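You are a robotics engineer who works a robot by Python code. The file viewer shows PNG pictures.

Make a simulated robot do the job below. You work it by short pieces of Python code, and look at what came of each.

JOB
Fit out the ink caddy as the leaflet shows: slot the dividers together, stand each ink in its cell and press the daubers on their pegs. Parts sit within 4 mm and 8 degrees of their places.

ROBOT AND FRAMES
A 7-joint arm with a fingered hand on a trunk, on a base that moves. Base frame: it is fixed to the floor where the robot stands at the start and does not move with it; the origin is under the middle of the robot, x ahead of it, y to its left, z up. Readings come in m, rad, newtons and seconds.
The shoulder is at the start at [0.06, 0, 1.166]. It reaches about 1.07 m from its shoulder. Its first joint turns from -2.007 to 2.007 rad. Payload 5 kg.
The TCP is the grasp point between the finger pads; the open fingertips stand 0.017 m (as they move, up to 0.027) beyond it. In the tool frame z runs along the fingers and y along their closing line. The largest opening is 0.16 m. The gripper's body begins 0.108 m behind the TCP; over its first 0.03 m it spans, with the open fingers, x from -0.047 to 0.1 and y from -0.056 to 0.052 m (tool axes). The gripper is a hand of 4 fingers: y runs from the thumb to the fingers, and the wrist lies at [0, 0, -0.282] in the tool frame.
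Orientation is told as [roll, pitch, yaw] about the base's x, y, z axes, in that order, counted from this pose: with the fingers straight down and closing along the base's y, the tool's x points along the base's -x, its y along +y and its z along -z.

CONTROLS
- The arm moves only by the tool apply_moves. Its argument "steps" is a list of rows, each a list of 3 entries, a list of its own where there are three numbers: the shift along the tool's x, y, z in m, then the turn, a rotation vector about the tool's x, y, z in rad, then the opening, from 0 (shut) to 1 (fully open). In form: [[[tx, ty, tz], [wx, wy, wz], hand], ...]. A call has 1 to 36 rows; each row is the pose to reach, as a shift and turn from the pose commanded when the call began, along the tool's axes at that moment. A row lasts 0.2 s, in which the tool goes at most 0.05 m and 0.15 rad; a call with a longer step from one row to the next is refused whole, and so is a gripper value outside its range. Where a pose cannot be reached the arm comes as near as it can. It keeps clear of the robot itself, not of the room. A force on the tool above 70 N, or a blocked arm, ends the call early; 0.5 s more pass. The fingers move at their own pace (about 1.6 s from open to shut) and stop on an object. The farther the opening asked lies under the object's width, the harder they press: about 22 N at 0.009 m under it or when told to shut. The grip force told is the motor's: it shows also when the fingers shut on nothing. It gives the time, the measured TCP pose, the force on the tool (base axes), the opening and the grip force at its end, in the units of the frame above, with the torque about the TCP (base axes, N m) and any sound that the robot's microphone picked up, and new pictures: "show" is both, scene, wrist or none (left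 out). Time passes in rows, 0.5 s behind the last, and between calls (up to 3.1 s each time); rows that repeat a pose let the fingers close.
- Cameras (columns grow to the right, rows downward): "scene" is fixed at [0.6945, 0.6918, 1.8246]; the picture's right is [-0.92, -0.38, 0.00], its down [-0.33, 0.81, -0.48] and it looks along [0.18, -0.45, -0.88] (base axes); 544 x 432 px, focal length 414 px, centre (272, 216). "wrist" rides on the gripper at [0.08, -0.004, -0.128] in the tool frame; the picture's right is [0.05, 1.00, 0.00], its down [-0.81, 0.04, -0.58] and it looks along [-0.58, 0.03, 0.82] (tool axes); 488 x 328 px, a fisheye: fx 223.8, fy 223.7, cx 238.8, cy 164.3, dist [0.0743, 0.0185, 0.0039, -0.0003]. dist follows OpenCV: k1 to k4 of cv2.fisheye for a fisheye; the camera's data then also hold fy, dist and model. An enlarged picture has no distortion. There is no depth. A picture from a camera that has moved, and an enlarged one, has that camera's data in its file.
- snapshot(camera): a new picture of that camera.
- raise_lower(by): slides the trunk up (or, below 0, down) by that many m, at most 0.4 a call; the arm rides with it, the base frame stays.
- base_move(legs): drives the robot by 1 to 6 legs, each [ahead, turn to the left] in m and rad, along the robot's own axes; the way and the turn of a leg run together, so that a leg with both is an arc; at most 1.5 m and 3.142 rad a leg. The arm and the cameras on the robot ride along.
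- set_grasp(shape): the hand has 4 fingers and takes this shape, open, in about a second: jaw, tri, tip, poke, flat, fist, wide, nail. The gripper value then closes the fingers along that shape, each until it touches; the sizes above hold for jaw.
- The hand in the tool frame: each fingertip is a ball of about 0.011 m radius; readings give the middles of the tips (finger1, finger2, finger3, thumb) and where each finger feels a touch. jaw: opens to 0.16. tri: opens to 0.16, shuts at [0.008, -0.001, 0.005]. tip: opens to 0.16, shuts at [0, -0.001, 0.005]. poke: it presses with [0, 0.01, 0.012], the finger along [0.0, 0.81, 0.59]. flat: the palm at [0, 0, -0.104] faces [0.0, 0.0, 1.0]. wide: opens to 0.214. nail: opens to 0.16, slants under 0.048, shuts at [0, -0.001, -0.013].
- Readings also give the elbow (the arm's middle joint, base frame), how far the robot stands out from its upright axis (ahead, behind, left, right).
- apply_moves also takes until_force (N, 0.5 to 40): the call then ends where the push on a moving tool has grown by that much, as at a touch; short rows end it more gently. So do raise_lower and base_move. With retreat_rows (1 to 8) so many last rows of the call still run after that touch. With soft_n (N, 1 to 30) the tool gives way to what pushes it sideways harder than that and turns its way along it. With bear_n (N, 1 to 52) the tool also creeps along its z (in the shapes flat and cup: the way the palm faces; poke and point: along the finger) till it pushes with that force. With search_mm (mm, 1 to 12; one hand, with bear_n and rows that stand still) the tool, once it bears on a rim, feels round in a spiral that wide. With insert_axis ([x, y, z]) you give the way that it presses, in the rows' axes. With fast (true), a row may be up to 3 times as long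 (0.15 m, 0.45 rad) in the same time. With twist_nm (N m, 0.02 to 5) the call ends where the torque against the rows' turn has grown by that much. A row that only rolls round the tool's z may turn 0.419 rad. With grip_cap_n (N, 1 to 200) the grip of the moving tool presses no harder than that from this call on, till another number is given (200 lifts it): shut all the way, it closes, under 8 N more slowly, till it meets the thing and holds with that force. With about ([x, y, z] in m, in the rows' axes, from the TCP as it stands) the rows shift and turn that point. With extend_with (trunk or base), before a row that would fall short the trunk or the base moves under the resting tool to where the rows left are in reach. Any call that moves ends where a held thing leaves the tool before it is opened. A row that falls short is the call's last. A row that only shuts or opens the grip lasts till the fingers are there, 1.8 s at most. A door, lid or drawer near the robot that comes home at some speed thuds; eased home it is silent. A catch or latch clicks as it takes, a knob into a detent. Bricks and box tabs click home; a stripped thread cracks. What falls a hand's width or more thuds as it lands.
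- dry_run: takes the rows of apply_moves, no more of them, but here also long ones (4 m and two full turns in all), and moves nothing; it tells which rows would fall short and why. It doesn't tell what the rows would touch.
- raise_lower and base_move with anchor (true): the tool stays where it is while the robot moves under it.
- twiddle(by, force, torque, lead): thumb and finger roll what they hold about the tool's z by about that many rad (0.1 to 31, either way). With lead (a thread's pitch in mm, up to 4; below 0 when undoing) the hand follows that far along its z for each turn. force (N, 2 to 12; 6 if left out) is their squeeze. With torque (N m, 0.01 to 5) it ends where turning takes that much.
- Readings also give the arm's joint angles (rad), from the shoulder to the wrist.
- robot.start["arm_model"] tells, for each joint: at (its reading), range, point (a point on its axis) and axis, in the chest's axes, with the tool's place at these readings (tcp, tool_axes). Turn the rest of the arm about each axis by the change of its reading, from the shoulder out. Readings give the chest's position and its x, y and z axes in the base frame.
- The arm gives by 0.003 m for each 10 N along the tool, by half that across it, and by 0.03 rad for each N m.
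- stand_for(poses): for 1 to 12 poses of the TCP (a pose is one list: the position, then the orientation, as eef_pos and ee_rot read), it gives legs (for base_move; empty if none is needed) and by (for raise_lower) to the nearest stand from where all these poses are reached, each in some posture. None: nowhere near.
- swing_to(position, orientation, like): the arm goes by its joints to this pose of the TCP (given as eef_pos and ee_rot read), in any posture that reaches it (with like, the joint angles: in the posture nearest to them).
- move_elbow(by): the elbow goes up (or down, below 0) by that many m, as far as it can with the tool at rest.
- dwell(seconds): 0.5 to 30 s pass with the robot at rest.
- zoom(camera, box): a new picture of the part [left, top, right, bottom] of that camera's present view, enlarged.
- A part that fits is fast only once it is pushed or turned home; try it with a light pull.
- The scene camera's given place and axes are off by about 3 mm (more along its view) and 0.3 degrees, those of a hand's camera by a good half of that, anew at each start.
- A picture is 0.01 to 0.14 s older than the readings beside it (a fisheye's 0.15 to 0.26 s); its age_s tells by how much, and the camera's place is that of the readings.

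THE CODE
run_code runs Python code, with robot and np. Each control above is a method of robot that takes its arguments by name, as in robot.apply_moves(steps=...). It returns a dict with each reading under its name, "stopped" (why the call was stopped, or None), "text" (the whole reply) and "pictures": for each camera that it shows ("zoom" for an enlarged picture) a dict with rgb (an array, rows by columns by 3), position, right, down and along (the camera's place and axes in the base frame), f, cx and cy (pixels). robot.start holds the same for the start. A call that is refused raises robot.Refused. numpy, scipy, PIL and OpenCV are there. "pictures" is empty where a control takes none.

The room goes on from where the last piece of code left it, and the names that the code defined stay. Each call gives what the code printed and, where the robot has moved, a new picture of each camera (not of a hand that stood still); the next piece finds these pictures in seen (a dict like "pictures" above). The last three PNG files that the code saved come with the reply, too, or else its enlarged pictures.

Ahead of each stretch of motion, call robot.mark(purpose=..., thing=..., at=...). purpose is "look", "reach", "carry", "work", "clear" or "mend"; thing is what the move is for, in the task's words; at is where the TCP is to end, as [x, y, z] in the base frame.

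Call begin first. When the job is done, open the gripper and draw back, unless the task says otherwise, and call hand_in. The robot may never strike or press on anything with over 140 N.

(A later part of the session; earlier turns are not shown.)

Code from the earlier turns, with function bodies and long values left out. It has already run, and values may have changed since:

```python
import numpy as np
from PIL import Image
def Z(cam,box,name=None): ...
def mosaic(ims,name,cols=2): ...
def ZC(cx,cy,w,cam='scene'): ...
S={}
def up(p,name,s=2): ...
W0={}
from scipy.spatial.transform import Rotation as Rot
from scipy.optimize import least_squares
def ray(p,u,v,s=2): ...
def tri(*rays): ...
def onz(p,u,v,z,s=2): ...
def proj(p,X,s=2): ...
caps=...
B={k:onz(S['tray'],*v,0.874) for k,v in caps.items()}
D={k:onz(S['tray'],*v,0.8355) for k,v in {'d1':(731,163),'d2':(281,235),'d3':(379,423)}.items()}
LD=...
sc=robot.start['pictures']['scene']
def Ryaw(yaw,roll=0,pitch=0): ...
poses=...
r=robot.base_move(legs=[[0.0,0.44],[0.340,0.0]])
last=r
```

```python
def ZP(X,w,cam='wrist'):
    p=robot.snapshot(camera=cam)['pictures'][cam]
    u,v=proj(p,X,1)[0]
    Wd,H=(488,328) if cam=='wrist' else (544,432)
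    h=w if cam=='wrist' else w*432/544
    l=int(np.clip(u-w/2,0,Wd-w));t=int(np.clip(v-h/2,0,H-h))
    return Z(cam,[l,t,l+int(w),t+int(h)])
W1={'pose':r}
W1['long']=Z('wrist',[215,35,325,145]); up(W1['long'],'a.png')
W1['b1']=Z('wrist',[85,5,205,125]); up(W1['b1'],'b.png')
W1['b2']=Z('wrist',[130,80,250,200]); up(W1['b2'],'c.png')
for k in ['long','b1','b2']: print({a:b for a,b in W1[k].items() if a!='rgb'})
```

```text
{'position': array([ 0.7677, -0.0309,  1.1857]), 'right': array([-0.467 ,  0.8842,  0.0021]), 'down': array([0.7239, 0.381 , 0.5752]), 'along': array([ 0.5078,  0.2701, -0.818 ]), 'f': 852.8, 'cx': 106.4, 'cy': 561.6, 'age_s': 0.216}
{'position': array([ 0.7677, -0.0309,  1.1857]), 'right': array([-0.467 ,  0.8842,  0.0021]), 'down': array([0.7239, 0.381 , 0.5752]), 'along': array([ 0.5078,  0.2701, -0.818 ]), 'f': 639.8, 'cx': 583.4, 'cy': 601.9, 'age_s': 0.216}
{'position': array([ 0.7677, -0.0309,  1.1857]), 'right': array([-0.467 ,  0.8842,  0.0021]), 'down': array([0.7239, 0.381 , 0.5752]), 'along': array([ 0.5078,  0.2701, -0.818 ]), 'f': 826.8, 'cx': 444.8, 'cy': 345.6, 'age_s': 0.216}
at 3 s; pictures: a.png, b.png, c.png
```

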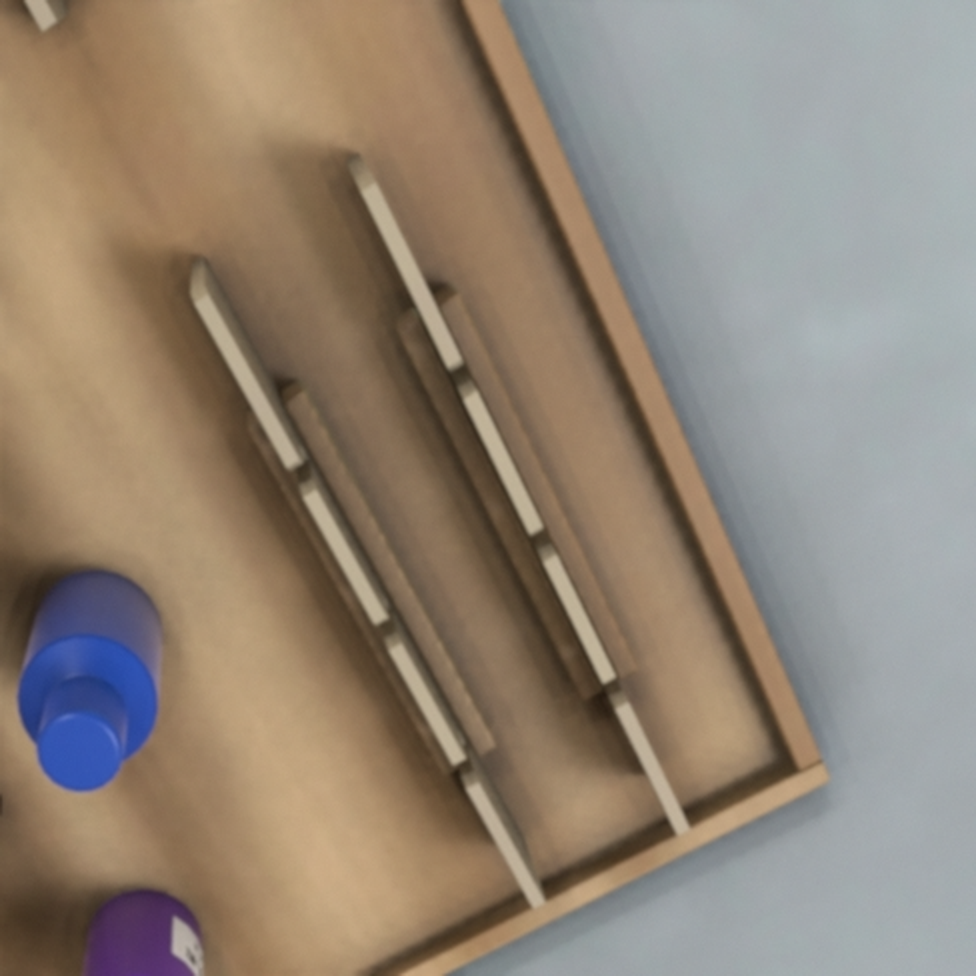

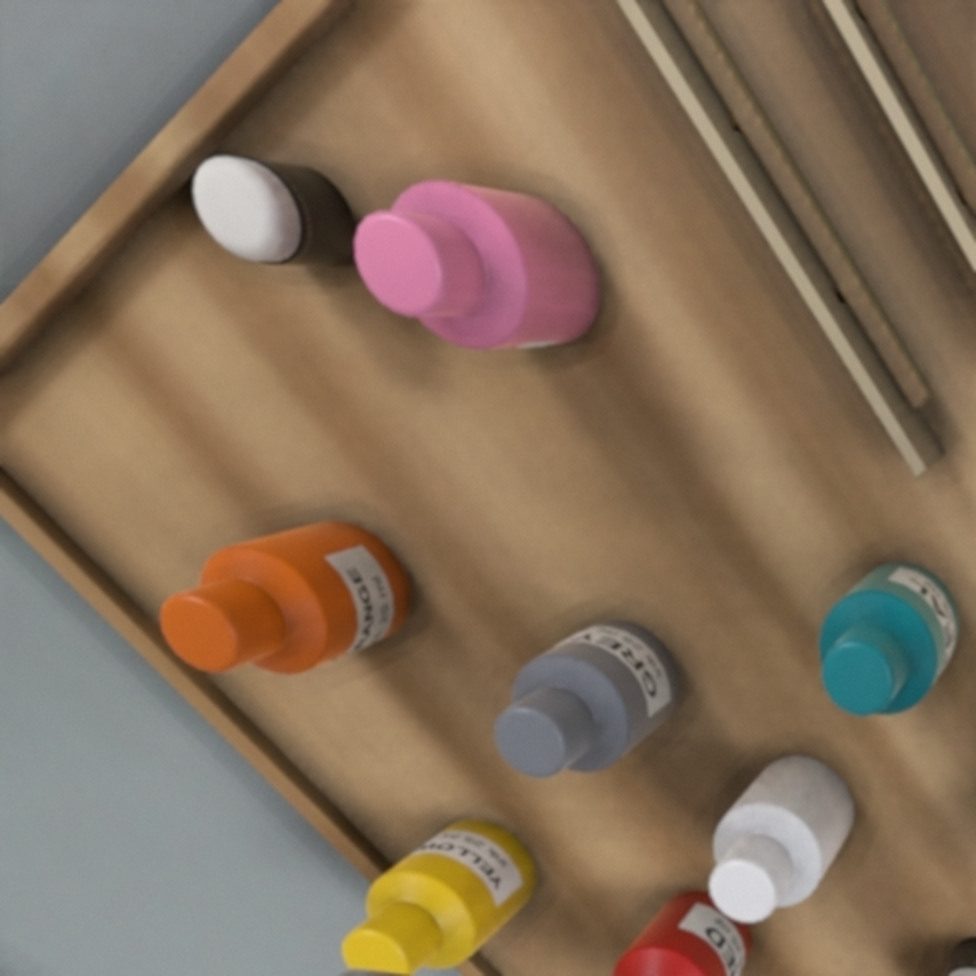

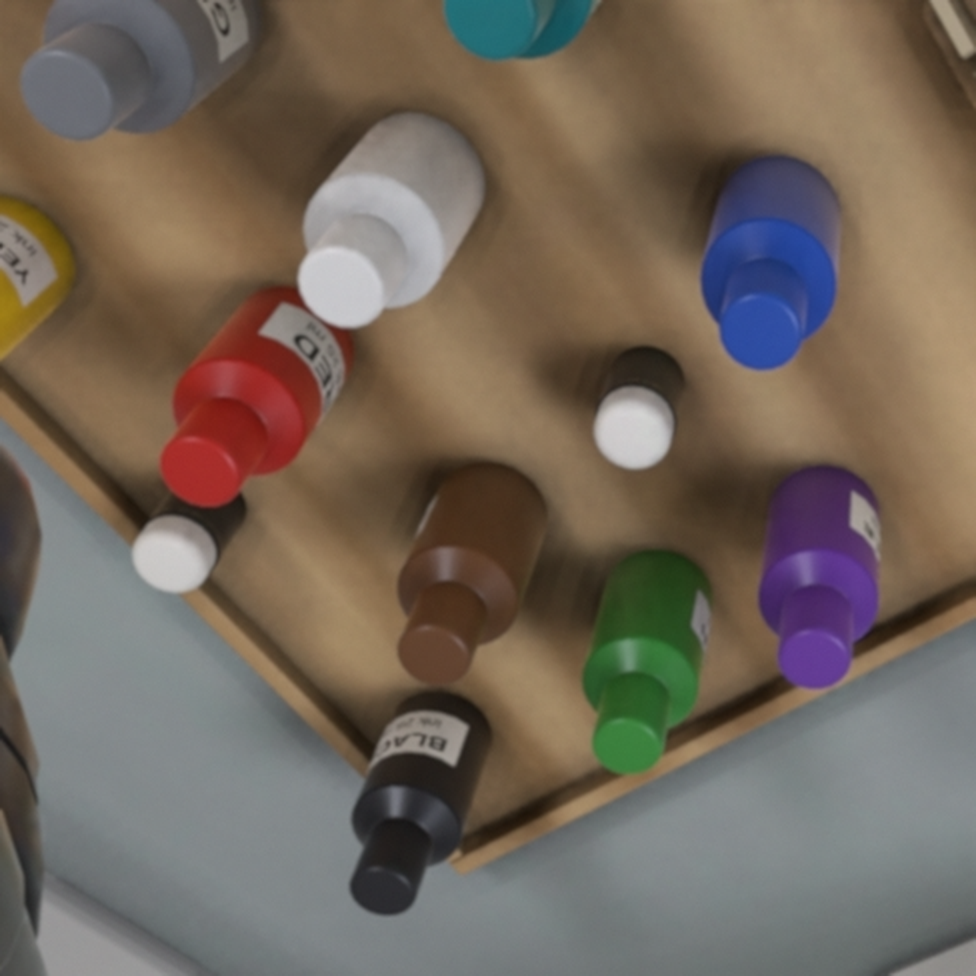

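```python
OBS=[] # (name,pic,u,v,cam)
def add(p,cam,d):
    for k,(u,v) in d.items(): OBS.append((k,p,u,v,cam))
add(S['tray'],'s',caps); add(S['tray'],'s',{'d1':(731,163),'d2':(281,235),'d3':(379,423)})
add(S['long'],'s',{'L1a':(158,537),'L1b':(790,135),'L2a':(280,671),'L2b':(915,260)})
add(S['short'],'s',{'S1a':(212,397),'S1b':(655,117),'S2a':(336,516),'S2b':(778,231),'S3a':(462,637),'S3b':(905,346)})
add(S['caddy'],'s',{'peg1':(829,240),'peg2':(711,167),'peg3':(596,96),'c_nl':(527,838),'c_fl':(168,586),'c_fr':(499,133),'c_nr':(843,349)})
add(W0['tray'],'w',{'pink':(480,580),'orange':(349,719),'yellow':(439,808),'grey':(544,711),'red':(607,801),'S1b':(508,374),'S2b':(584,315),'S3b':(665,255)})
add(W0['caddy'],'w',{'c_nl':(733,446),'c_fl':(476,585),'c_fr':(215,545),'c_nr':(449,398)})
add(W1['long'],'w',{'L1a':(538,906),'L1b':(197,293),'L2a':(683,832),'L2b':(362,183),'blue':(80,752)})
add(W1['b1'],'w',{'pink':(399,264),'orange':(200,632),'grey':(531,741),'teal':(858,678),'white':(742,891),'S1a':(921,473)})
add(W1['b2'],'w',{'white':(341,288),'red':(200,471),'blue':(759,331),'brown':(435,653),'green':(628,744),'purple':(814,658),'black':(384,890),'grey':(65,94),'d3':(633,433),'d2':(172,560)})
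def corr(p,e):
    A=np.stack([p['right'],p['down'],p['along']],1)
    U,_,Vt=np.linalg.svd(A);A=U@Vt
    A2=A@Rot.from_rotvec(e[3:6]).as_matrix()
    q=dict(p);q['position']=p['position']+A@e[:3];q['right'],q['down'],q['along']=A2.T
    return q
E={'s':np.zeros(6),'w':np.zeros(6)}
def BA(verbose=True,pose_sig=(0.0004,0.0012)):
    names=sorted({o[0] for o in OBS if sum(1 for x in OBS if x[0]==o[0])>=2})
    obs=[o for o in OBS if o[0] in names]
    key=lambda p:tuple(np.round(p['position'],4))+tuple(np.round(p['along'],3))
    views=sorted({key(o[1]) for o in obs if o[4]=='w'})
    X0=np.array([tri(*[ray(o[1],o[2],o[3]) for o in obs if o[0]==n])[0] for n in names])
    nv=len(views)
    def res(x):
        es,ew=x[:6],x[6:12];ev=x[12:12+6*nv].reshape(-1,6);X=x[12+6*nv:].reshape(-1,3)
        out=[];cache={}
        for n,p,u,v,c in obs:
            if id(p) not in cache: cache[id(p)]=corr(p,es if c=='s' else ew+ev[views.index(key(p))])
            out+=list((proj(cache[id(p)],X[names.index(n)])[0]-[u,v])/2.0)
        out+=list(es/[.003,.003,.005,.005,.005,.005])+list(ew/[.0017,.0017,.0025,.003,.003,.003])
        out+=list((ev/([pose_sig[0]]*3+[pose_sig[1]]*3)).ravel())
        return np.array(out)
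    s=least_squares(res,np.r_[np.zeros(12+6*nv),X0.ravel()],x_scale=1e-3,loss='soft_l1',f_scale=2.0)
    E['s'],E['w']=s.x[:6],s.x[6:12]
    P=dict(zip(names,s.x[12+6*nv:].reshape(-1,3)))
    C=np.linalg.inv(s.jac.T@s.jac);sd=np.sqrt(np.diag(C))
    if verbose:
        print('Es',E['s'],'\nEw',E['w'],'sd',sd[6:12]);print('views',s.x[12:12+6*nv].reshape(-1,6))
        rr=s.fun[:2*len(obs)].reshape(-1,2)*2
        print('rms px',np.sqrt((rr**2).mean()),[(o[0],o[4],np.round(q,1).tolist()) for o,q in zip(obs,rr) if np.abs(q).max()>3.5])
    return P
P=BA()
for k,v in P.items(): print(k,v)
```

```text
Es [-0.0025  0.0018 -0.0028 -0.0016 -0.0035  0.0016] 
Ew [ 0.0001 -0.0003 -0.0004  0.0006 -0.      0.0018] sd [0.0017 0.0016 0.0023 0.0022 0.0025 0.0021]
views [[-0.      0.0001  0.0001 -0.0001 -0.0002  0.0005]
 [ 0.     -0.0001 -0.0001  0.0002  0.0002 -0.0002]]
rms px 0.7068007863720104 []
L1a [0.894  0.121  0.8388]
L1b [ 0.8174 -0.0066  0.837 ]
L2a [0.8636 0.139  0.8391]
L2b [0.7873 0.0114 0.8371]
S1a [ 0.8226 -0.0665  0.8379]
S1b [ 0.7642 -0.1654  0.8365]
S2b [ 0.734  -0.1472  0.8364]
S3b [ 0.7038 -0.129   0.8371]
black [ 1.0757 -0.0122  0.8717]
blue [0.8951 0.0081 0.8727]
brown [ 1.0008 -0.0243  0.8712]
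c_fl [0.9589 0.5571 0.8331]
c_fr [0.9295 0.3991 0.8327]
c_nl [0.8369 0.5799 0.8321]
c_nr [0.8086 0.4208 0.8324]
d2 [ 1.0337 -0.0901  0.8322]
d3 [ 0.948  -0.0027  0.8337]
green [1.0039 0.0247 0.872 ]
grey [ 0.9137 -0.1256  0.8702]
orange [ 0.9243 -0.1978  0.8695]
pink [ 0.8318 -0.1683  0.8699]
purple [0.9611 0.0528 0.8723]
red [ 0.9799 -0.0838  0.8703]
teal [ 0.8629 -0.0607  0.8718]
white [ 0.9255 -0.0691  0.8722]
yellow [ 0.9899 -0.15    0.8696]
at 3 s; pictures: none, as the robot has not moved
```

```python
def meas(r): return np.array(r['eef_pos'],float),Ryaw(r['ee_rot'][2],r['ee_rot'][0],r['ee_rot'][1])
def yawof(R):
    return Rot.from_matrix(R@np.diag([-1.,1,-1])).as_euler('xyz')
ST={'p':np.array(last['eef_pos'],float),'e':np.array([0,0.0015,0.4335]),'h':1.0,'r':last}
def Re(e): return Ryaw(e[2],e[0],e[1])
def plan(wps,vl=0.045,va=0.14,blend=0.03,ramp=2.5,endramp=None,minrows=1):
    # wps: list of (pos, euler(roll,pitch,yaw unwrapped), hand); returns list of the same per row
    Q=[np.r_[ST['p'],ST['e'],ST['h']]]+[np.r_[p,e,h] for p,e,h in wps]
    pts=[Q[0]]
    for i in range(1,len(Q)-1):
        a,b,c=Q[i-1],Q[i],Q[i+1]
        la=np.linalg.norm(b[:3]-a[:3]);lc=np.linalg.norm(c[:3]-b[:3])
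        bl=blend[i-1] if hasattr(blend,'__len__') else blend
        fa=min(0.5,bl/max(la,1e-6));fc=min(0.5,bl/max(lc,1e-6))
        s=b+(a-b)*fa;e=b+(c-b)*fc
        for t in np.linspace(0,1,12): pts.append((1-t)**2*s+2*t*(1-t)*b+t*t*e)
    pts.append(Q[-1]);pts=np.array(pts)
    d=np.diff(pts,axis=0)
    cost=np.maximum(np.maximum(np.linalg.norm(d[:,:3],axis=1)/vl,np.linalg.norm(d[:,3:6],axis=1)/va),1e-6)
    s=np.r_[0,np.cumsum(cost)];L=s[-1]
    er=ramp if endramp is None else endramp
    n=max(minrows,1)
    while True:
        t=np.arange(n)+0.5
        v=np.minimum(1,np.minimum((t+0.3)/ramp,(n-t+0.3)/er))
        if v.sum()>=L: break
        n+=1
    ss=np.cumsum(v)/v.sum()*L
    return [np.array([np.interp(x,s,pts[:,j]) for j in range(7)]) for x in ss]
def torows(path):
    R0=Re(ST['e']);rows=[]
    for q in path:
        rows.append([(R0.T@(q[:3]-ST['p'])).tolist(),Rot.from_matrix(R0.T@Re(q[3:6])).as_rotvec().tolist(),float(np.clip(q[6],0,1))])
    return rows
LOG=[]
def run(path,quiet=False,**kw):
    r=robot.apply_moves(steps=torows(path),**kw)
    q=path[-1];ST['r']=r;ST['h']=q[6]
    if r['stopped']:
        ST['p']=np.array(r['eef_pos'],float);ST['e']=q[3:6].copy()
    else:
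        ST['p']=q[:3].copy();ST['e']=q[3:6].copy()
    LOG.append((ST['p'].copy(),ST['e'].copy(),r))
    if not quiet: rep(r,len(path))
    return r
def rep(r,n=None):
    de=(np.array(r['ee_rot'])-ST['e']+np.pi)%(2*np.pi)-np.pi
    print(f"t={r['time']} rows={n} pos={r['eef_pos']} rot={r['ee_rot']} err_mm={np.round((np.array(r['eef_pos'])-ST['p'])*1e3,1)} derot={np.round(de,3)} F={r['force']} T={r['ft_torque']} w={r['width']} ff={r['finger_force']} stop={r['stopped']}")
    known=('time','eef_pos','ee_rot','force','ft_torque','width','finger_force','shape','fingertips','joint angles','elbow','trunk travel','robot x','stands out','chest')
    for l in r['text'].split('\n'):
        if not l.startswith(known): print('   |',l)
def eul(yawdeg,roll=0,pitch=0): return np.array([roll,pitch,np.radians(yawdeg)])
a,b=P['L2a'],P['L2b'];c=(a+b)/2;u=(a-b)/np.linalg.norm(a-b)
yawL=np.degrees(np.arctan2(u[1],u[0]))-180
tgt=np.r_[(c+0.0172*u)[:2],0.895]
print(tgt,yawL)
path=plan([(np.r_[tgt[:2],0.93],eul(yawL+8),0.09),(tgt,eul(yawL),0.09)])
for q in path: q[6]=0.09
print(len(path));print(robot.dry_run(steps=torows(path))['text'])
```

```text
[0.8343 0.0899 0.895 ] -120.86425567542008
21
every row is in reach
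fingertips at the last pose, as now bent (base frame): [[0.927, 0.07, 0.89], [0.911, 0.044, 0.89], [0.896, 0.018, 0.89], [0.755, 0.137, 0.892]]
at 3 s; pictures: scene, wrist
```

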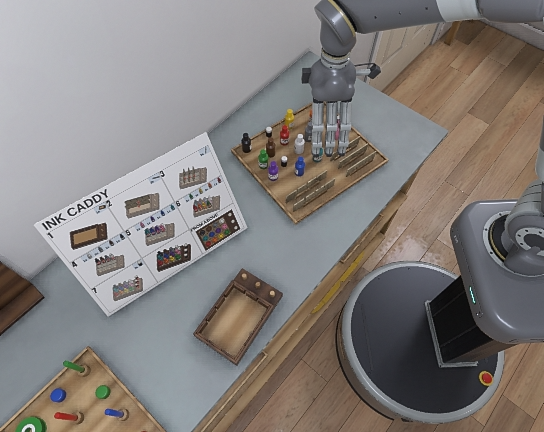

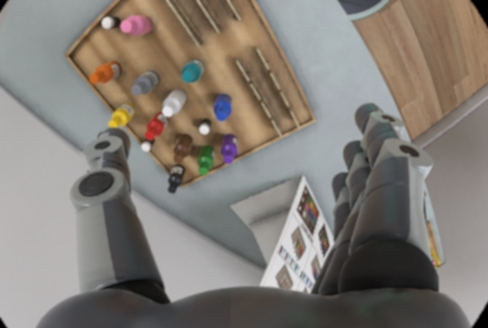

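```python
tgt[2]=0.885
path=plan([(np.r_[tgt[:2],0.93],eul(yawL+12),0.09),(tgt,eul(yawL),0.09)])
for q in path: q[6]=0.09
robot.mark(purpose='reach',thing='long divider',at=[float(tgt[0]),float(tgt[1]),0.838])
r=run(path); print(r['fingertips'],r['joint angles'],r['chest position'])
W2={}
W2['all']=Z('wrist',[130,10,350,230]); up(W2['all'],'a.png')
S['h2']=ZP(tgt+[0,0,0.03],110,'scene'); up(S['h2'],'b.png')
```

```text
t=8.5 rows=21 pos=[0.8358, 0.0903, 0.8853] rot=[-0.006, -0.002, -2.109] err_mm=[1.5 0.4 0.3] derot=[-0.006 -0.002  0.   ] F=[0.0, -0.1, 0.4] T=[0.02, 0.04, -0.04] w=0.0128 ff=0.0 stop=None
   | joints allow a turn about the tool's z of: [4.538, -3.84]
[[0.0304, 0.0175, 0.0054], [0.0001, 0.0181, 0.0057], [-0.0301, 0.0163, 0.0062], [0.0001, -0.0202, 0.0039]] [0.251, 0.585, -0.41, 2.025, 0.209, 0.712, -0.141] [0.3084, 0.143, 1.1664]
at 9 s; pictures: scene, wrist, a.png, b.png
```

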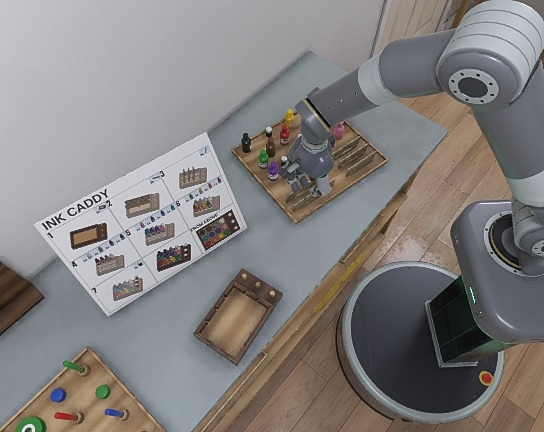

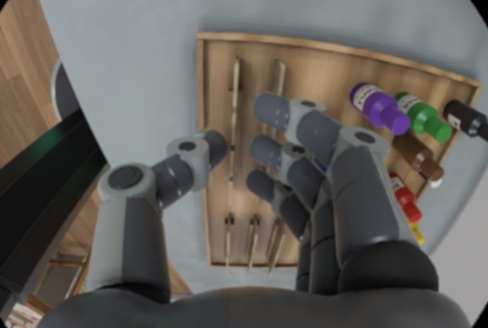

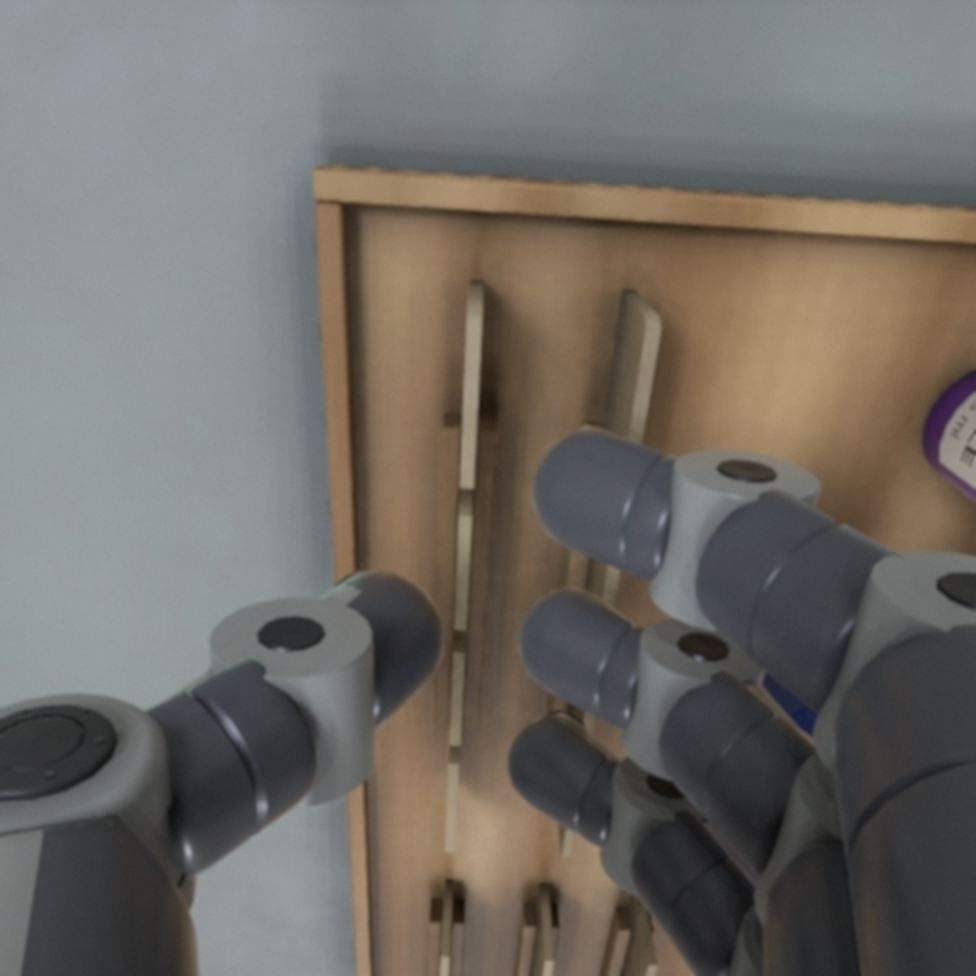

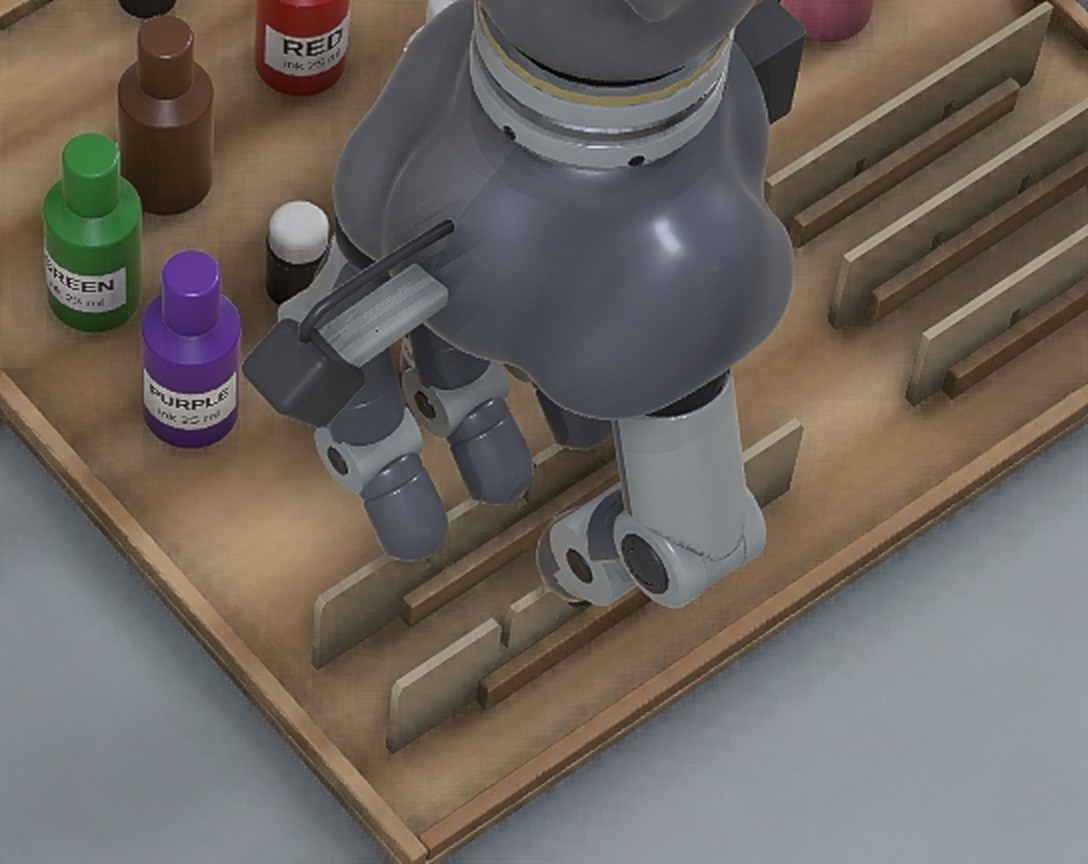

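```python
def toolcam(p,r):
    t,R=meas(r);q=dict(p)
    q['position']=R.T@(p['position']-t)
    for k in('right','down','along'): q[k]=R.T@p[k]
    return q
def onplane(p,u,v,n,d0,s=2):
    o,d=ray(p,u,v,s);n=np.array(n,float);return o+d*(d0-o@n)/(d@n)
tc=toolcam(W2['all'],r);print(tc['position'],tc['right'],tc['down'],tc['along'])
for n,(u_,v_,x) in {'thumbDIP':(291,634,.013),'thumbPIP':(42,750,.016),'f2DIP':(702,646,.012),'f1DIP':(747,471,.042),'f1PIP':(975,590,.043),'thDIPedgeL':(211,640,.013),'thDIPedgeR':(372,635,.013),'f1edgeL':(674,465,.042),'f1edgeR':(818,485,.042)}.items(): print(n,onplane(tc,u_,v_,[1,0,0],x))
from PIL import ImageDraw
def overlay(p,polys,name,s=2,pts=None,crop=None):
    im=Image.fromarray(p['rgb']);im=im.resize((im.width*s,im.height*s),Image.LANCZOS);d=ImageDraw.Draw(im)
    for i,pl in enumerate(polys):
        col=(255,0,0)
        if isinstance(pl,tuple): pl,col=pl
        q=proj(p,np.array(pl),s)-0.5
        if len(q)==1: d.line([q[0,0]-4,q[0,1],q[0,0]+4,q[0,1]],fill=col);d.line([q[0,0],q[0,1]-4,q[0,0],q[0,1]+4],fill=col)
        else: d.line([tuple(x) for x in q],fill=col)
    if name: im.save(name)
    return im
def sph(p,c,rad):
    v=c-p['position'];L=np.linalg.norm(v);v/=L;a=np.cross(v,[0.3,1,0.1]);a/=np.linalg.norm(a);b=np.cross(v,a)
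    t=np.linspace(0,2*np.pi,40);rr=rad*np.sqrt(1-(rad/L)**2)
    return c-v*rad*rad/L+rr*(np.outer(np.cos(t),a)+np.outer(np.sin(t),b))
t,R=meas(r)
polys=[sph(tc,np.array(f),0.011) for f in r['fingertips']]+[[R.T@(P[k+'a']-t),R.T@(P[k+'b']-t)] for k in('L1','L2')]
overlay(tc,polys,'a.png')
W2['near']=Z('wrist',[215,45,300,130]); up(W2['near'],'b.png')
W2['far']=Z('wrist',[205,150,295,240]); up(W2['far'],'c.png')
```

```text
[ 0.0795 -0.0039 -0.1281] [ 0.0547  0.9986 -0.0003] [-0.8157  0.0445 -0.5767] [-0.5758  0.0316  0.8169]
thumbDIP [ 0.013  -0.0301 -0.0182]
thumbPIP [ 0.016  -0.0528 -0.0524]
f2DIP [ 0.012   0.0359 -0.0143]
f1DIP [ 0.042   0.0355 -0.0164]
f1PIP [ 0.043   0.0494 -0.0526]
thDIPedgeL [ 0.013  -0.0417 -0.0211]
thDIPedgeR [ 0.013  -0.0176 -0.0174]
f1edgeL [ 0.042   0.0253 -0.0155]
f1edgeR [ 0.042   0.0441 -0.0205]
at 9 s; pictures: a.png, b.png, c.png
```

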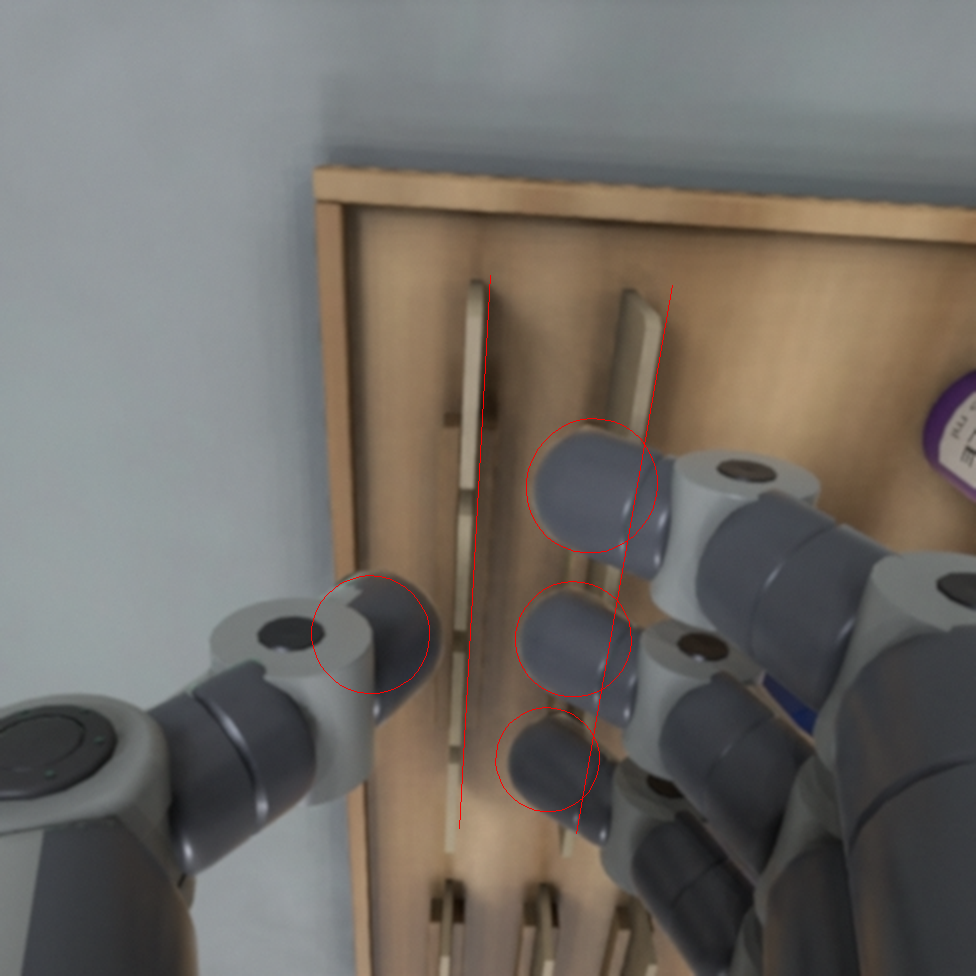

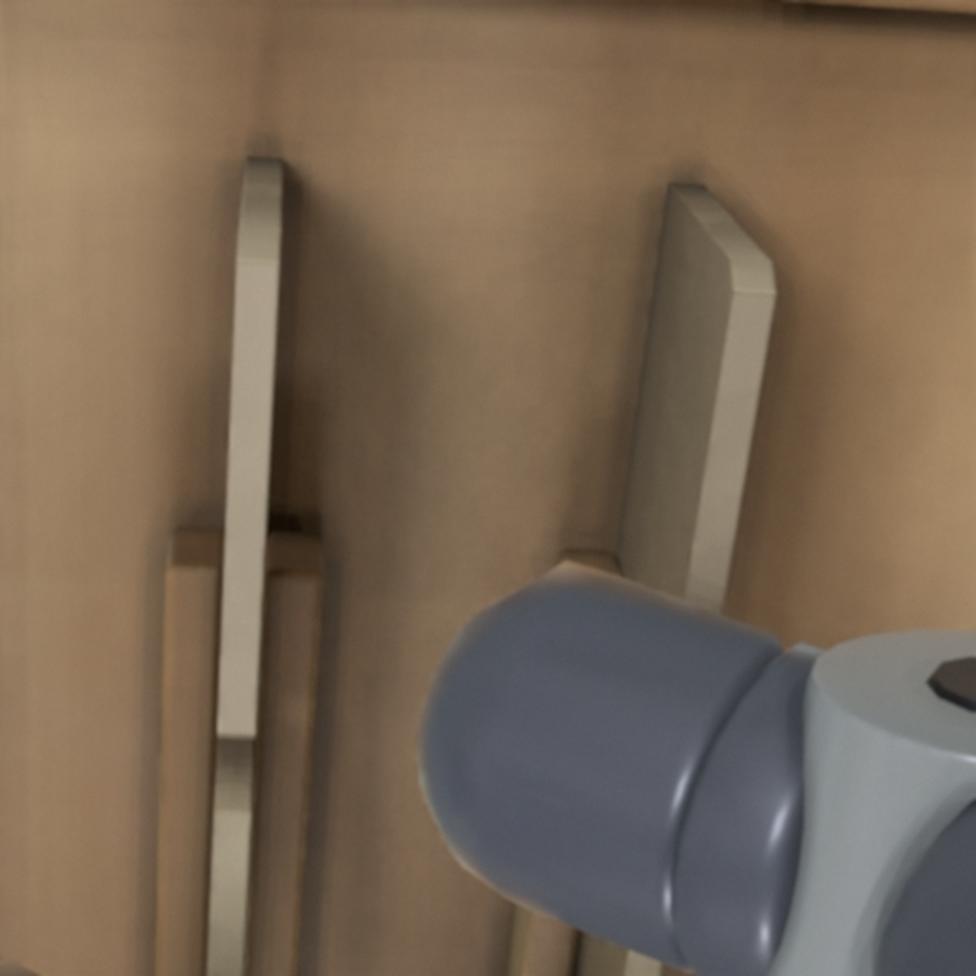

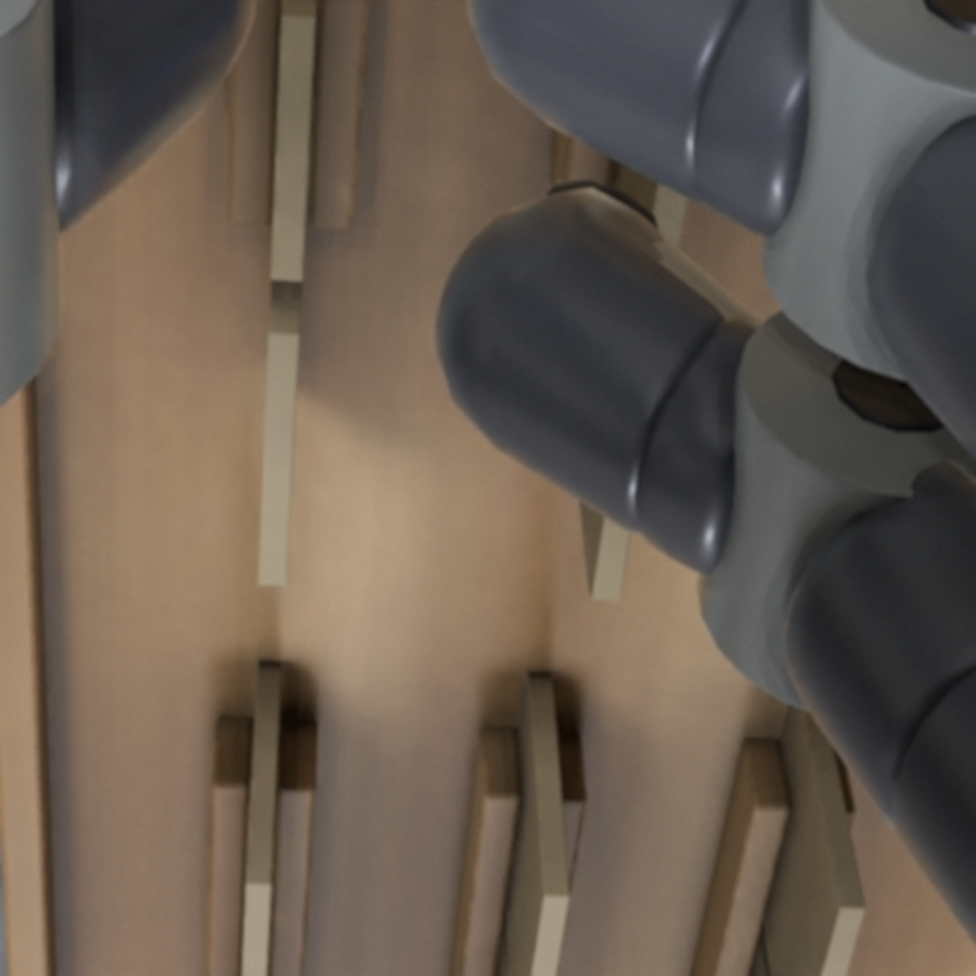

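```python
add(W2['near'],'w',{'L2a':(258,263),'L1a':(753,292)})
add(W2['far'],'w',{'L2b':(272,585),'L1b':(605,600),'S3a':(258,883),'S2a':(555,896),'S1a':(852,908)})
W2['bot']=Z('wrist',[345,75,465,195]); up(W2['bot'],'a.png')
GROUPS=[list(caps),['L1a','L1b','L2a','L2b'],['S1a','S1b','S2a','S2b','S3a','S3b'],['d1','d2','d3'],['peg1','peg2','peg3'],['c_nl','c_fl','c_fr','c_nr']]
key=lambda p:tuple(np.round(p['position'],4))+tuple(np.round(p['along'],3))
VS={key(W1['long']):(0.003,0.004)}
def BA(verbose=True,pose_sig=(0.0004,0.0012)):
    names=sorted({o[0] for o in OBS if sum(1 for x in OBS if x[0]==o[0])>=2})
    obs=[o for o in OBS if o[0] in names]
    views=[]
    for o in obs:
        if o[4]=='w' and key(o[1]) not in views: views.append(key(o[1]))
    X0=np.array([tri(*[ray(o[1],o[2],o[3]) for o in obs if o[0]==n])[0] for n in names])
    nv=len(views)
    sg=np.array([[VS.get(v,pose_sig)[0]]*3+[VS.get(v,pose_sig)[1]]*3 for v in views])
    pics={}
    for o in obs: pics.setdefault(id(o[1]),[]).append(o)
    obs=[o for l in pics.values() for o in l]
    pl=[(l[0][1],l[0][4],views.index(key(l[0][1])) if l[0][4]=='w' else -1,[names.index(o[0]) for o in l],np.array([[o[2],o[3]] for o in l])) for l in pics.values()]
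    gi=[[names.index(n) for n in g if n in names] for g in GROUPS]
    def res(x):
        es,ew=x[:6],x[6:12];ev=x[12:12+6*nv].reshape(-1,6);X=x[12+6*nv:].reshape(-1,3)
        out=[((proj(corr(p,es if c=='s' else ew+ev[vi]),X[idx])-uv)/1.5).ravel() for p,c,vi,idx,uv in pl]
        out+=[es/[.003,.003,.005,.005,.005,.005],ew/[.0017,.0017,.0025,.003,.003,.003],(ev/sg).ravel()]
        out+=[(X[g,2]-X[g,2].mean())/0.0002 for g in gi if len(g)>1]
        return np.concatenate(out)
    s=least_squares(res,np.r_[np.zeros(12+6*nv),X0.ravel()],x_scale=1e-3,loss='soft_l1',f_scale=2.0)
    E['s'],E['w']=s.x[:6],s.x[6:12]
    E['v']=dict(zip(views,s.x[12:12+6*nv].reshape(-1,6)))
    P=dict(zip(names,s.x[12+6*nv:].reshape(-1,3)))
    C=np.linalg.inv(s.jac.T@s.jac);sd=np.sqrt(np.diag(C))
    E['sd']=dict(zip(names,sd[12+6*nv:].reshape(-1,3)))
    if verbose:
        print('Es',E['s'],'\nEw',E['w'],'sd',sd[6:12]);print('views',s.x[12:12+6*nv].reshape(-1,6))
        rr=s.fun[:2*len(obs)].reshape(-1,2)*1.5
        print('rms px',np.sqrt((rr**2).mean()),[(o[0],o[4],np.round(q,1).tolist()) for o,q in zip(obs,rr) if np.abs(q).max()>3.5])
    return P
P=BA()
for k,v in P.items(): print(k,v,E['sd'][k])
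```

```text
Es [-0.0022  0.0035  0.0024  0.0026  0.0025 -0.0005] 
Ew [ 0.0001  0.0001 -0.0018 -0.0006 -0.0005 -0.0003] sd [0.001  0.0014 0.0019 0.0018 0.0018 0.002 ]
views [[-0.      0.0001 -0.     -0.0002  0.0004  0.0002]
 [ 0.0008 -0.0047 -0.0033  0.0012 -0.0015 -0.0014]
 [ 0.     -0.      0.0001  0.     -0.0003 -0.0001]]
rms px 0.7761454832209767 []
L1a [0.888  0.117  0.8418] [0.0009 0.001  0.0022]
L1b [ 0.812  -0.01    0.8418] [0.0007 0.0008 0.0022]
L2a [0.8578 0.1349 0.8419] [0.0009 0.0011 0.0022]
L2b [0.7819 0.008  0.8418] [0.0008 0.0008 0.0022]
S1a [ 0.817  -0.0695  0.8426] [0.0007 0.0007 0.0023]
S1b [ 0.7587 -0.1672  0.8425] [0.0007 0.0007 0.0023]
S2a [ 0.7868 -0.0518  0.8425] [0.0007 0.0007 0.0023]
S2b [ 0.7287 -0.1492  0.8425] [0.0007 0.0007 0.0023]
S3a [ 0.7568 -0.034   0.8425] [0.0007 0.0007 0.0023]
S3b [ 0.6988 -0.1314  0.8426] [0.0007 0.0007 0.0023]
black [ 1.0686 -0.015   0.8754] [0.0012 0.001  0.0023]
blue [0.8894 0.0049 0.8754] [0.0008 0.0008 0.0023]
brown [ 0.994  -0.0271  0.8754] [0.001  0.0009 0.0023]
c_fl [0.9523 0.551  0.8363] [0.0017 0.0022 0.0027]
c_fr [0.9233 0.3941 0.8363] [0.0014 0.0018 0.0026]
c_nl [0.8314 0.5735 0.8362] [0.0016 0.0022 0.0027]
c_nr [0.8034 0.4156 0.8362] [0.0014 0.0018 0.0026]
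d2 [ 1.0264 -0.0923  0.8374] [0.0012 0.001  0.0025]
d3 [ 0.9418 -0.0059  0.8374] [0.001  0.0009 0.0025]
green [0.9974 0.0215 0.8754] [0.001  0.001  0.0023]
grey [ 0.9072 -0.1275  0.8754] [0.0007 0.0007 0.0023]
orange [ 0.9176 -0.1988  0.8753] [0.0008 0.0007 0.0023]
pink [ 0.8261 -0.1697  0.8754] [0.0007 0.0007 0.0023]
purple [0.9548 0.0494 0.8754] [0.001  0.001  0.0023]
red [ 0.9728 -0.086   0.8754] [0.0009 0.0008 0.0023]
teal [ 0.8572 -0.0636  0.8754] [0.0007 0.0008 0.0023]
white [ 0.9197 -0.0718  0.8754] [0.0008 0.0008 0.0023]
yellow [ 0.9826 -0.1512  0.8753] [0.0011 0.0009 0.0023]
at 9 s; pictures: a.png
```

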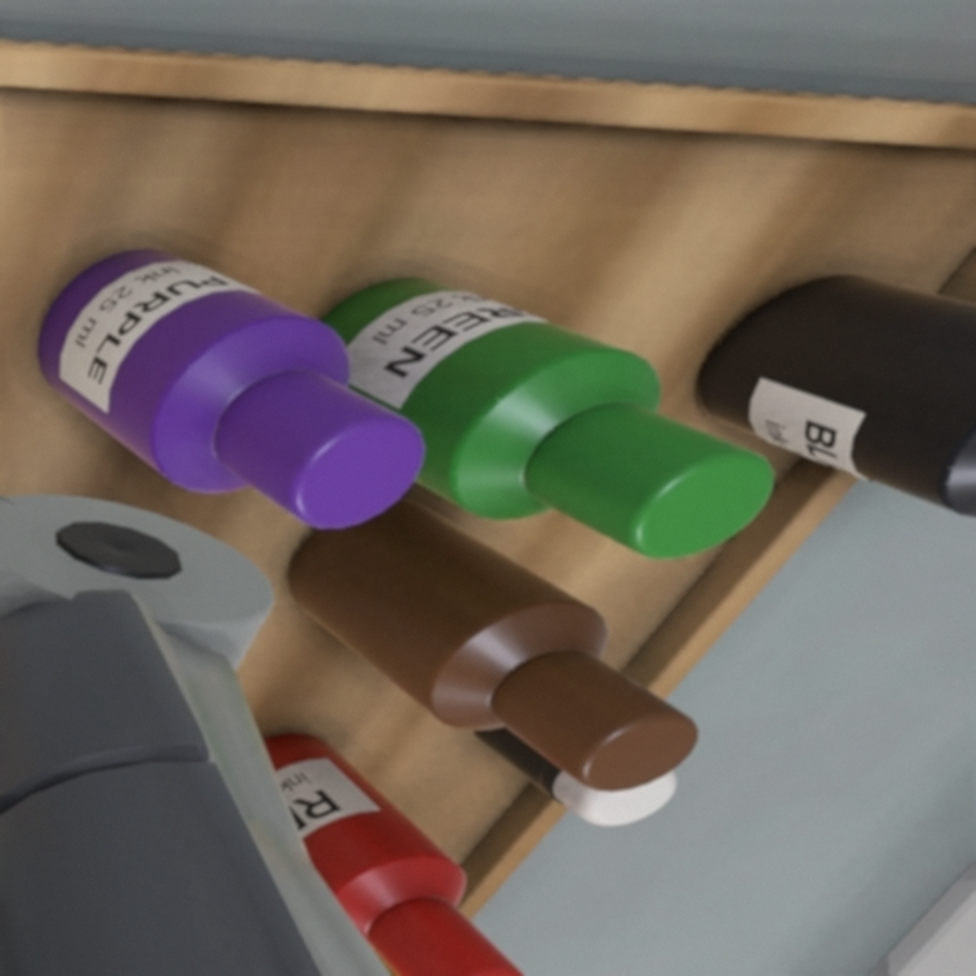

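```python
add(W2['bot'],'w',{'purple':(360,475),'green':(706,505),'brown':(640,753)})
P=BA()
def cw(p): return corr(p,E['w']+E['v'].get(key(p),0))
def cs(p): return corr(p,E['s'])
a,b=P['L1a'],P['L1b'];u=(a-b)/np.linalg.norm(a-b);n=np.array([u[1],-u[0],0]);c=(a+b)/2
print(a,b,np.linalg.norm(a-b))
def inpl(p,q,off=0):
    X=onplane(p,*q,n,n@c+off);return np.array([(X-c)@u,X[2]])
for q in [(688,185),(751,258),(753,292)]: print('w',inpl(cw(W2['near']),q))
for q in [(158,647),(166,560),(166,542),(324,487),(323,453),(317,444),(338,428),(334,440),(334,482),(480,388),(472,345),(492,327),(622,248),(645,227),(795,141),(779,243)]: print('s',q,inpl(cs(S['long']),q,-0.0015))
for q in [(301,546),(303,578),(679,310),(674,338)]: print('rail',q,inpl(cs(S['long']),q,-0.0075))
a,b=P['S3a'],P['S3b'];u=(a-b)/np.linalg.norm(a-b);n=np.array([u[1],-u[0],0]);c=(a+b)/2
print(a,b,np.linalg.norm(a-b))
for q in [(467,642),(443,745),(441,733),(595,604),(607,595),(735,510),(748,501),(910,351),(868,462)]: print('s',q,inpl(cs(S['short']),q,-0.0015))
print('thick',np.linalg.norm(onz(cw(W2['near']),218,737,P['L2a'][2])-onz(cw(W2['near']),256,737,P['L2a'][2])))
def circ(c,rad,z=None):
    t=np.linspace(0,2*np.pi,48);c=np.array(c,float)
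    if z is not None: c=np.r_[c[:2],z]
    return c+rad*np.stack([np.cos(t),np.sin(t),0*t],1)
zt=P['purple'][2]
polys=[]
for k in['purple','green','brown']:
    polys+=[circ(P[k],0.008),circ(P[k],0.008,zt-0.018),circ(P[k],0.014,zt-0.024),circ(P[k],0.014,zt-0.068)]
overlay(cw(W2['bot']),polys,'a.png')
```

```text
Es [-0.0009  0.0023  0.0017  0.0022  0.0011 -0.0001] 
Ew [ 0.0008 -0.0002 -0.0016 -0.0033 -0.0016 -0.0007] sd [0.0009 0.0014 0.0019 0.0014 0.0017 0.002 ]
views [[-0.      0.0001 -0.0001 -0.      0.0007  0.0001]
 [ 0.0011 -0.0045 -0.004   0.0013 -0.0027 -0.0028]
 [ 0.     -0.0001  0.0001 -0.0005 -0.0007  0.    ]]
rms px 0.8607768957892971 []
[0.8881 0.1168 0.8429] [ 0.8123 -0.0098  0.8428] 0.1475547913898339
w [0.0752 0.8083]
w [0.0754 0.84  ]
w [0.0737 0.8428]
s (158, 647) [0.0738 0.8067]
s (166, 560) [0.0732 0.8365]
s (166, 542) [0.0735 0.8429]
s (324, 487) [0.0363 0.8261]
s (323, 453) [0.0374 0.8386]
s (317, 444) [0.0391 0.8432]
s (338, 428) [0.0344 0.8441]
s (334, 440) [0.035  0.8408]
s (334, 482) [0.034  0.8256]
s (480, 388) [-0.0004  0.8255]
s (472, 345) [0.0032 0.843 ]
s (492, 327) [-0.0013  0.8449]
s (622, 248) [-0.0322  0.8432]
s (645, 227) [-0.0374  0.8455]
s (795, 141) [-0.074   0.8417]
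s (779, 243) [-0.0754  0.8072]
rail (301, 546) [0.0462 0.823 ]
rail (303, 578) [0.0449 0.8106]
rail (679, 310) [-0.0439  0.8196]
rail (674, 338) [-0.044   0.8101]
[ 0.7571 -0.0339  0.8434] [ 0.6993 -0.1312  0.8435] 0.11321812276361991
s (467, 642) [0.0566 0.844 ]
s (443, 745) [0.0552 0.8092]
s (441, 733) [0.0569 0.8146]
s (595, 604) [0.0202 0.8256]
s (607, 595) [0.0172 0.826 ]
s (735, 510) [-0.0158  0.8261]
s (748, 501) [-0.0192  0.8263]
s (910, 351) [-0.0565  0.8436]
s (868, 462) [-0.0556  0.8095]
thick 0.0029948402082261255
at 9 s; pictures: a.png
```

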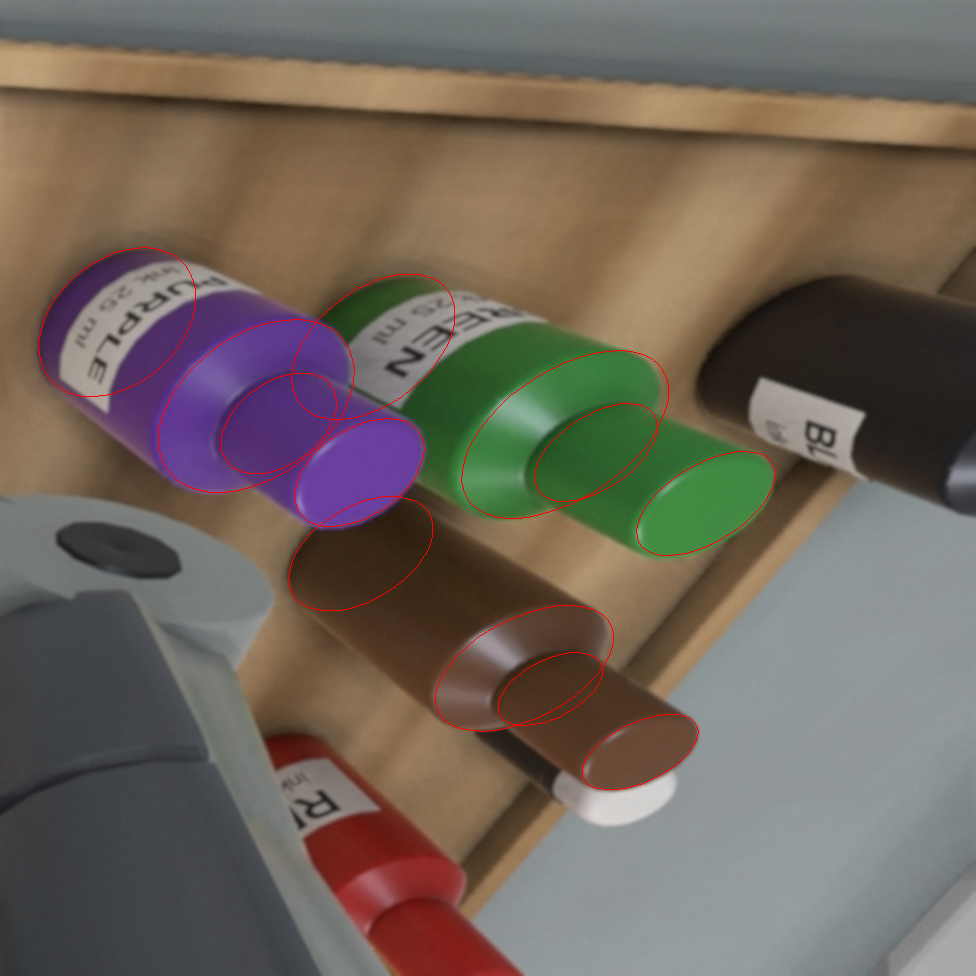

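```python
W2['f1']=Z('wrist',[245,85,300,140]);W2['f2']=Z('wrist',[240,125,295,180]);W2['f3']=Z('wrist',[235,160,290,215]);W2['th']=Z('wrist',[185,120,240,175])
ims=[]
for k,c in zip(['f1','f2','f3','th'],[[.03,.0173,.006],[0,.0173,.006],[-.03,.0173,.006],[0,-.0197,.004]]):
    tc=toolcam(W2[k],r)
    ims.append(np.array(overlay(tc,[sph(tc,np.array(c),0.010 if k!='th' else 0.012),[c]],None,s=1)))
mosaic(ims,'a.png')
```

```text
at 9 s; pictures: a.png
```

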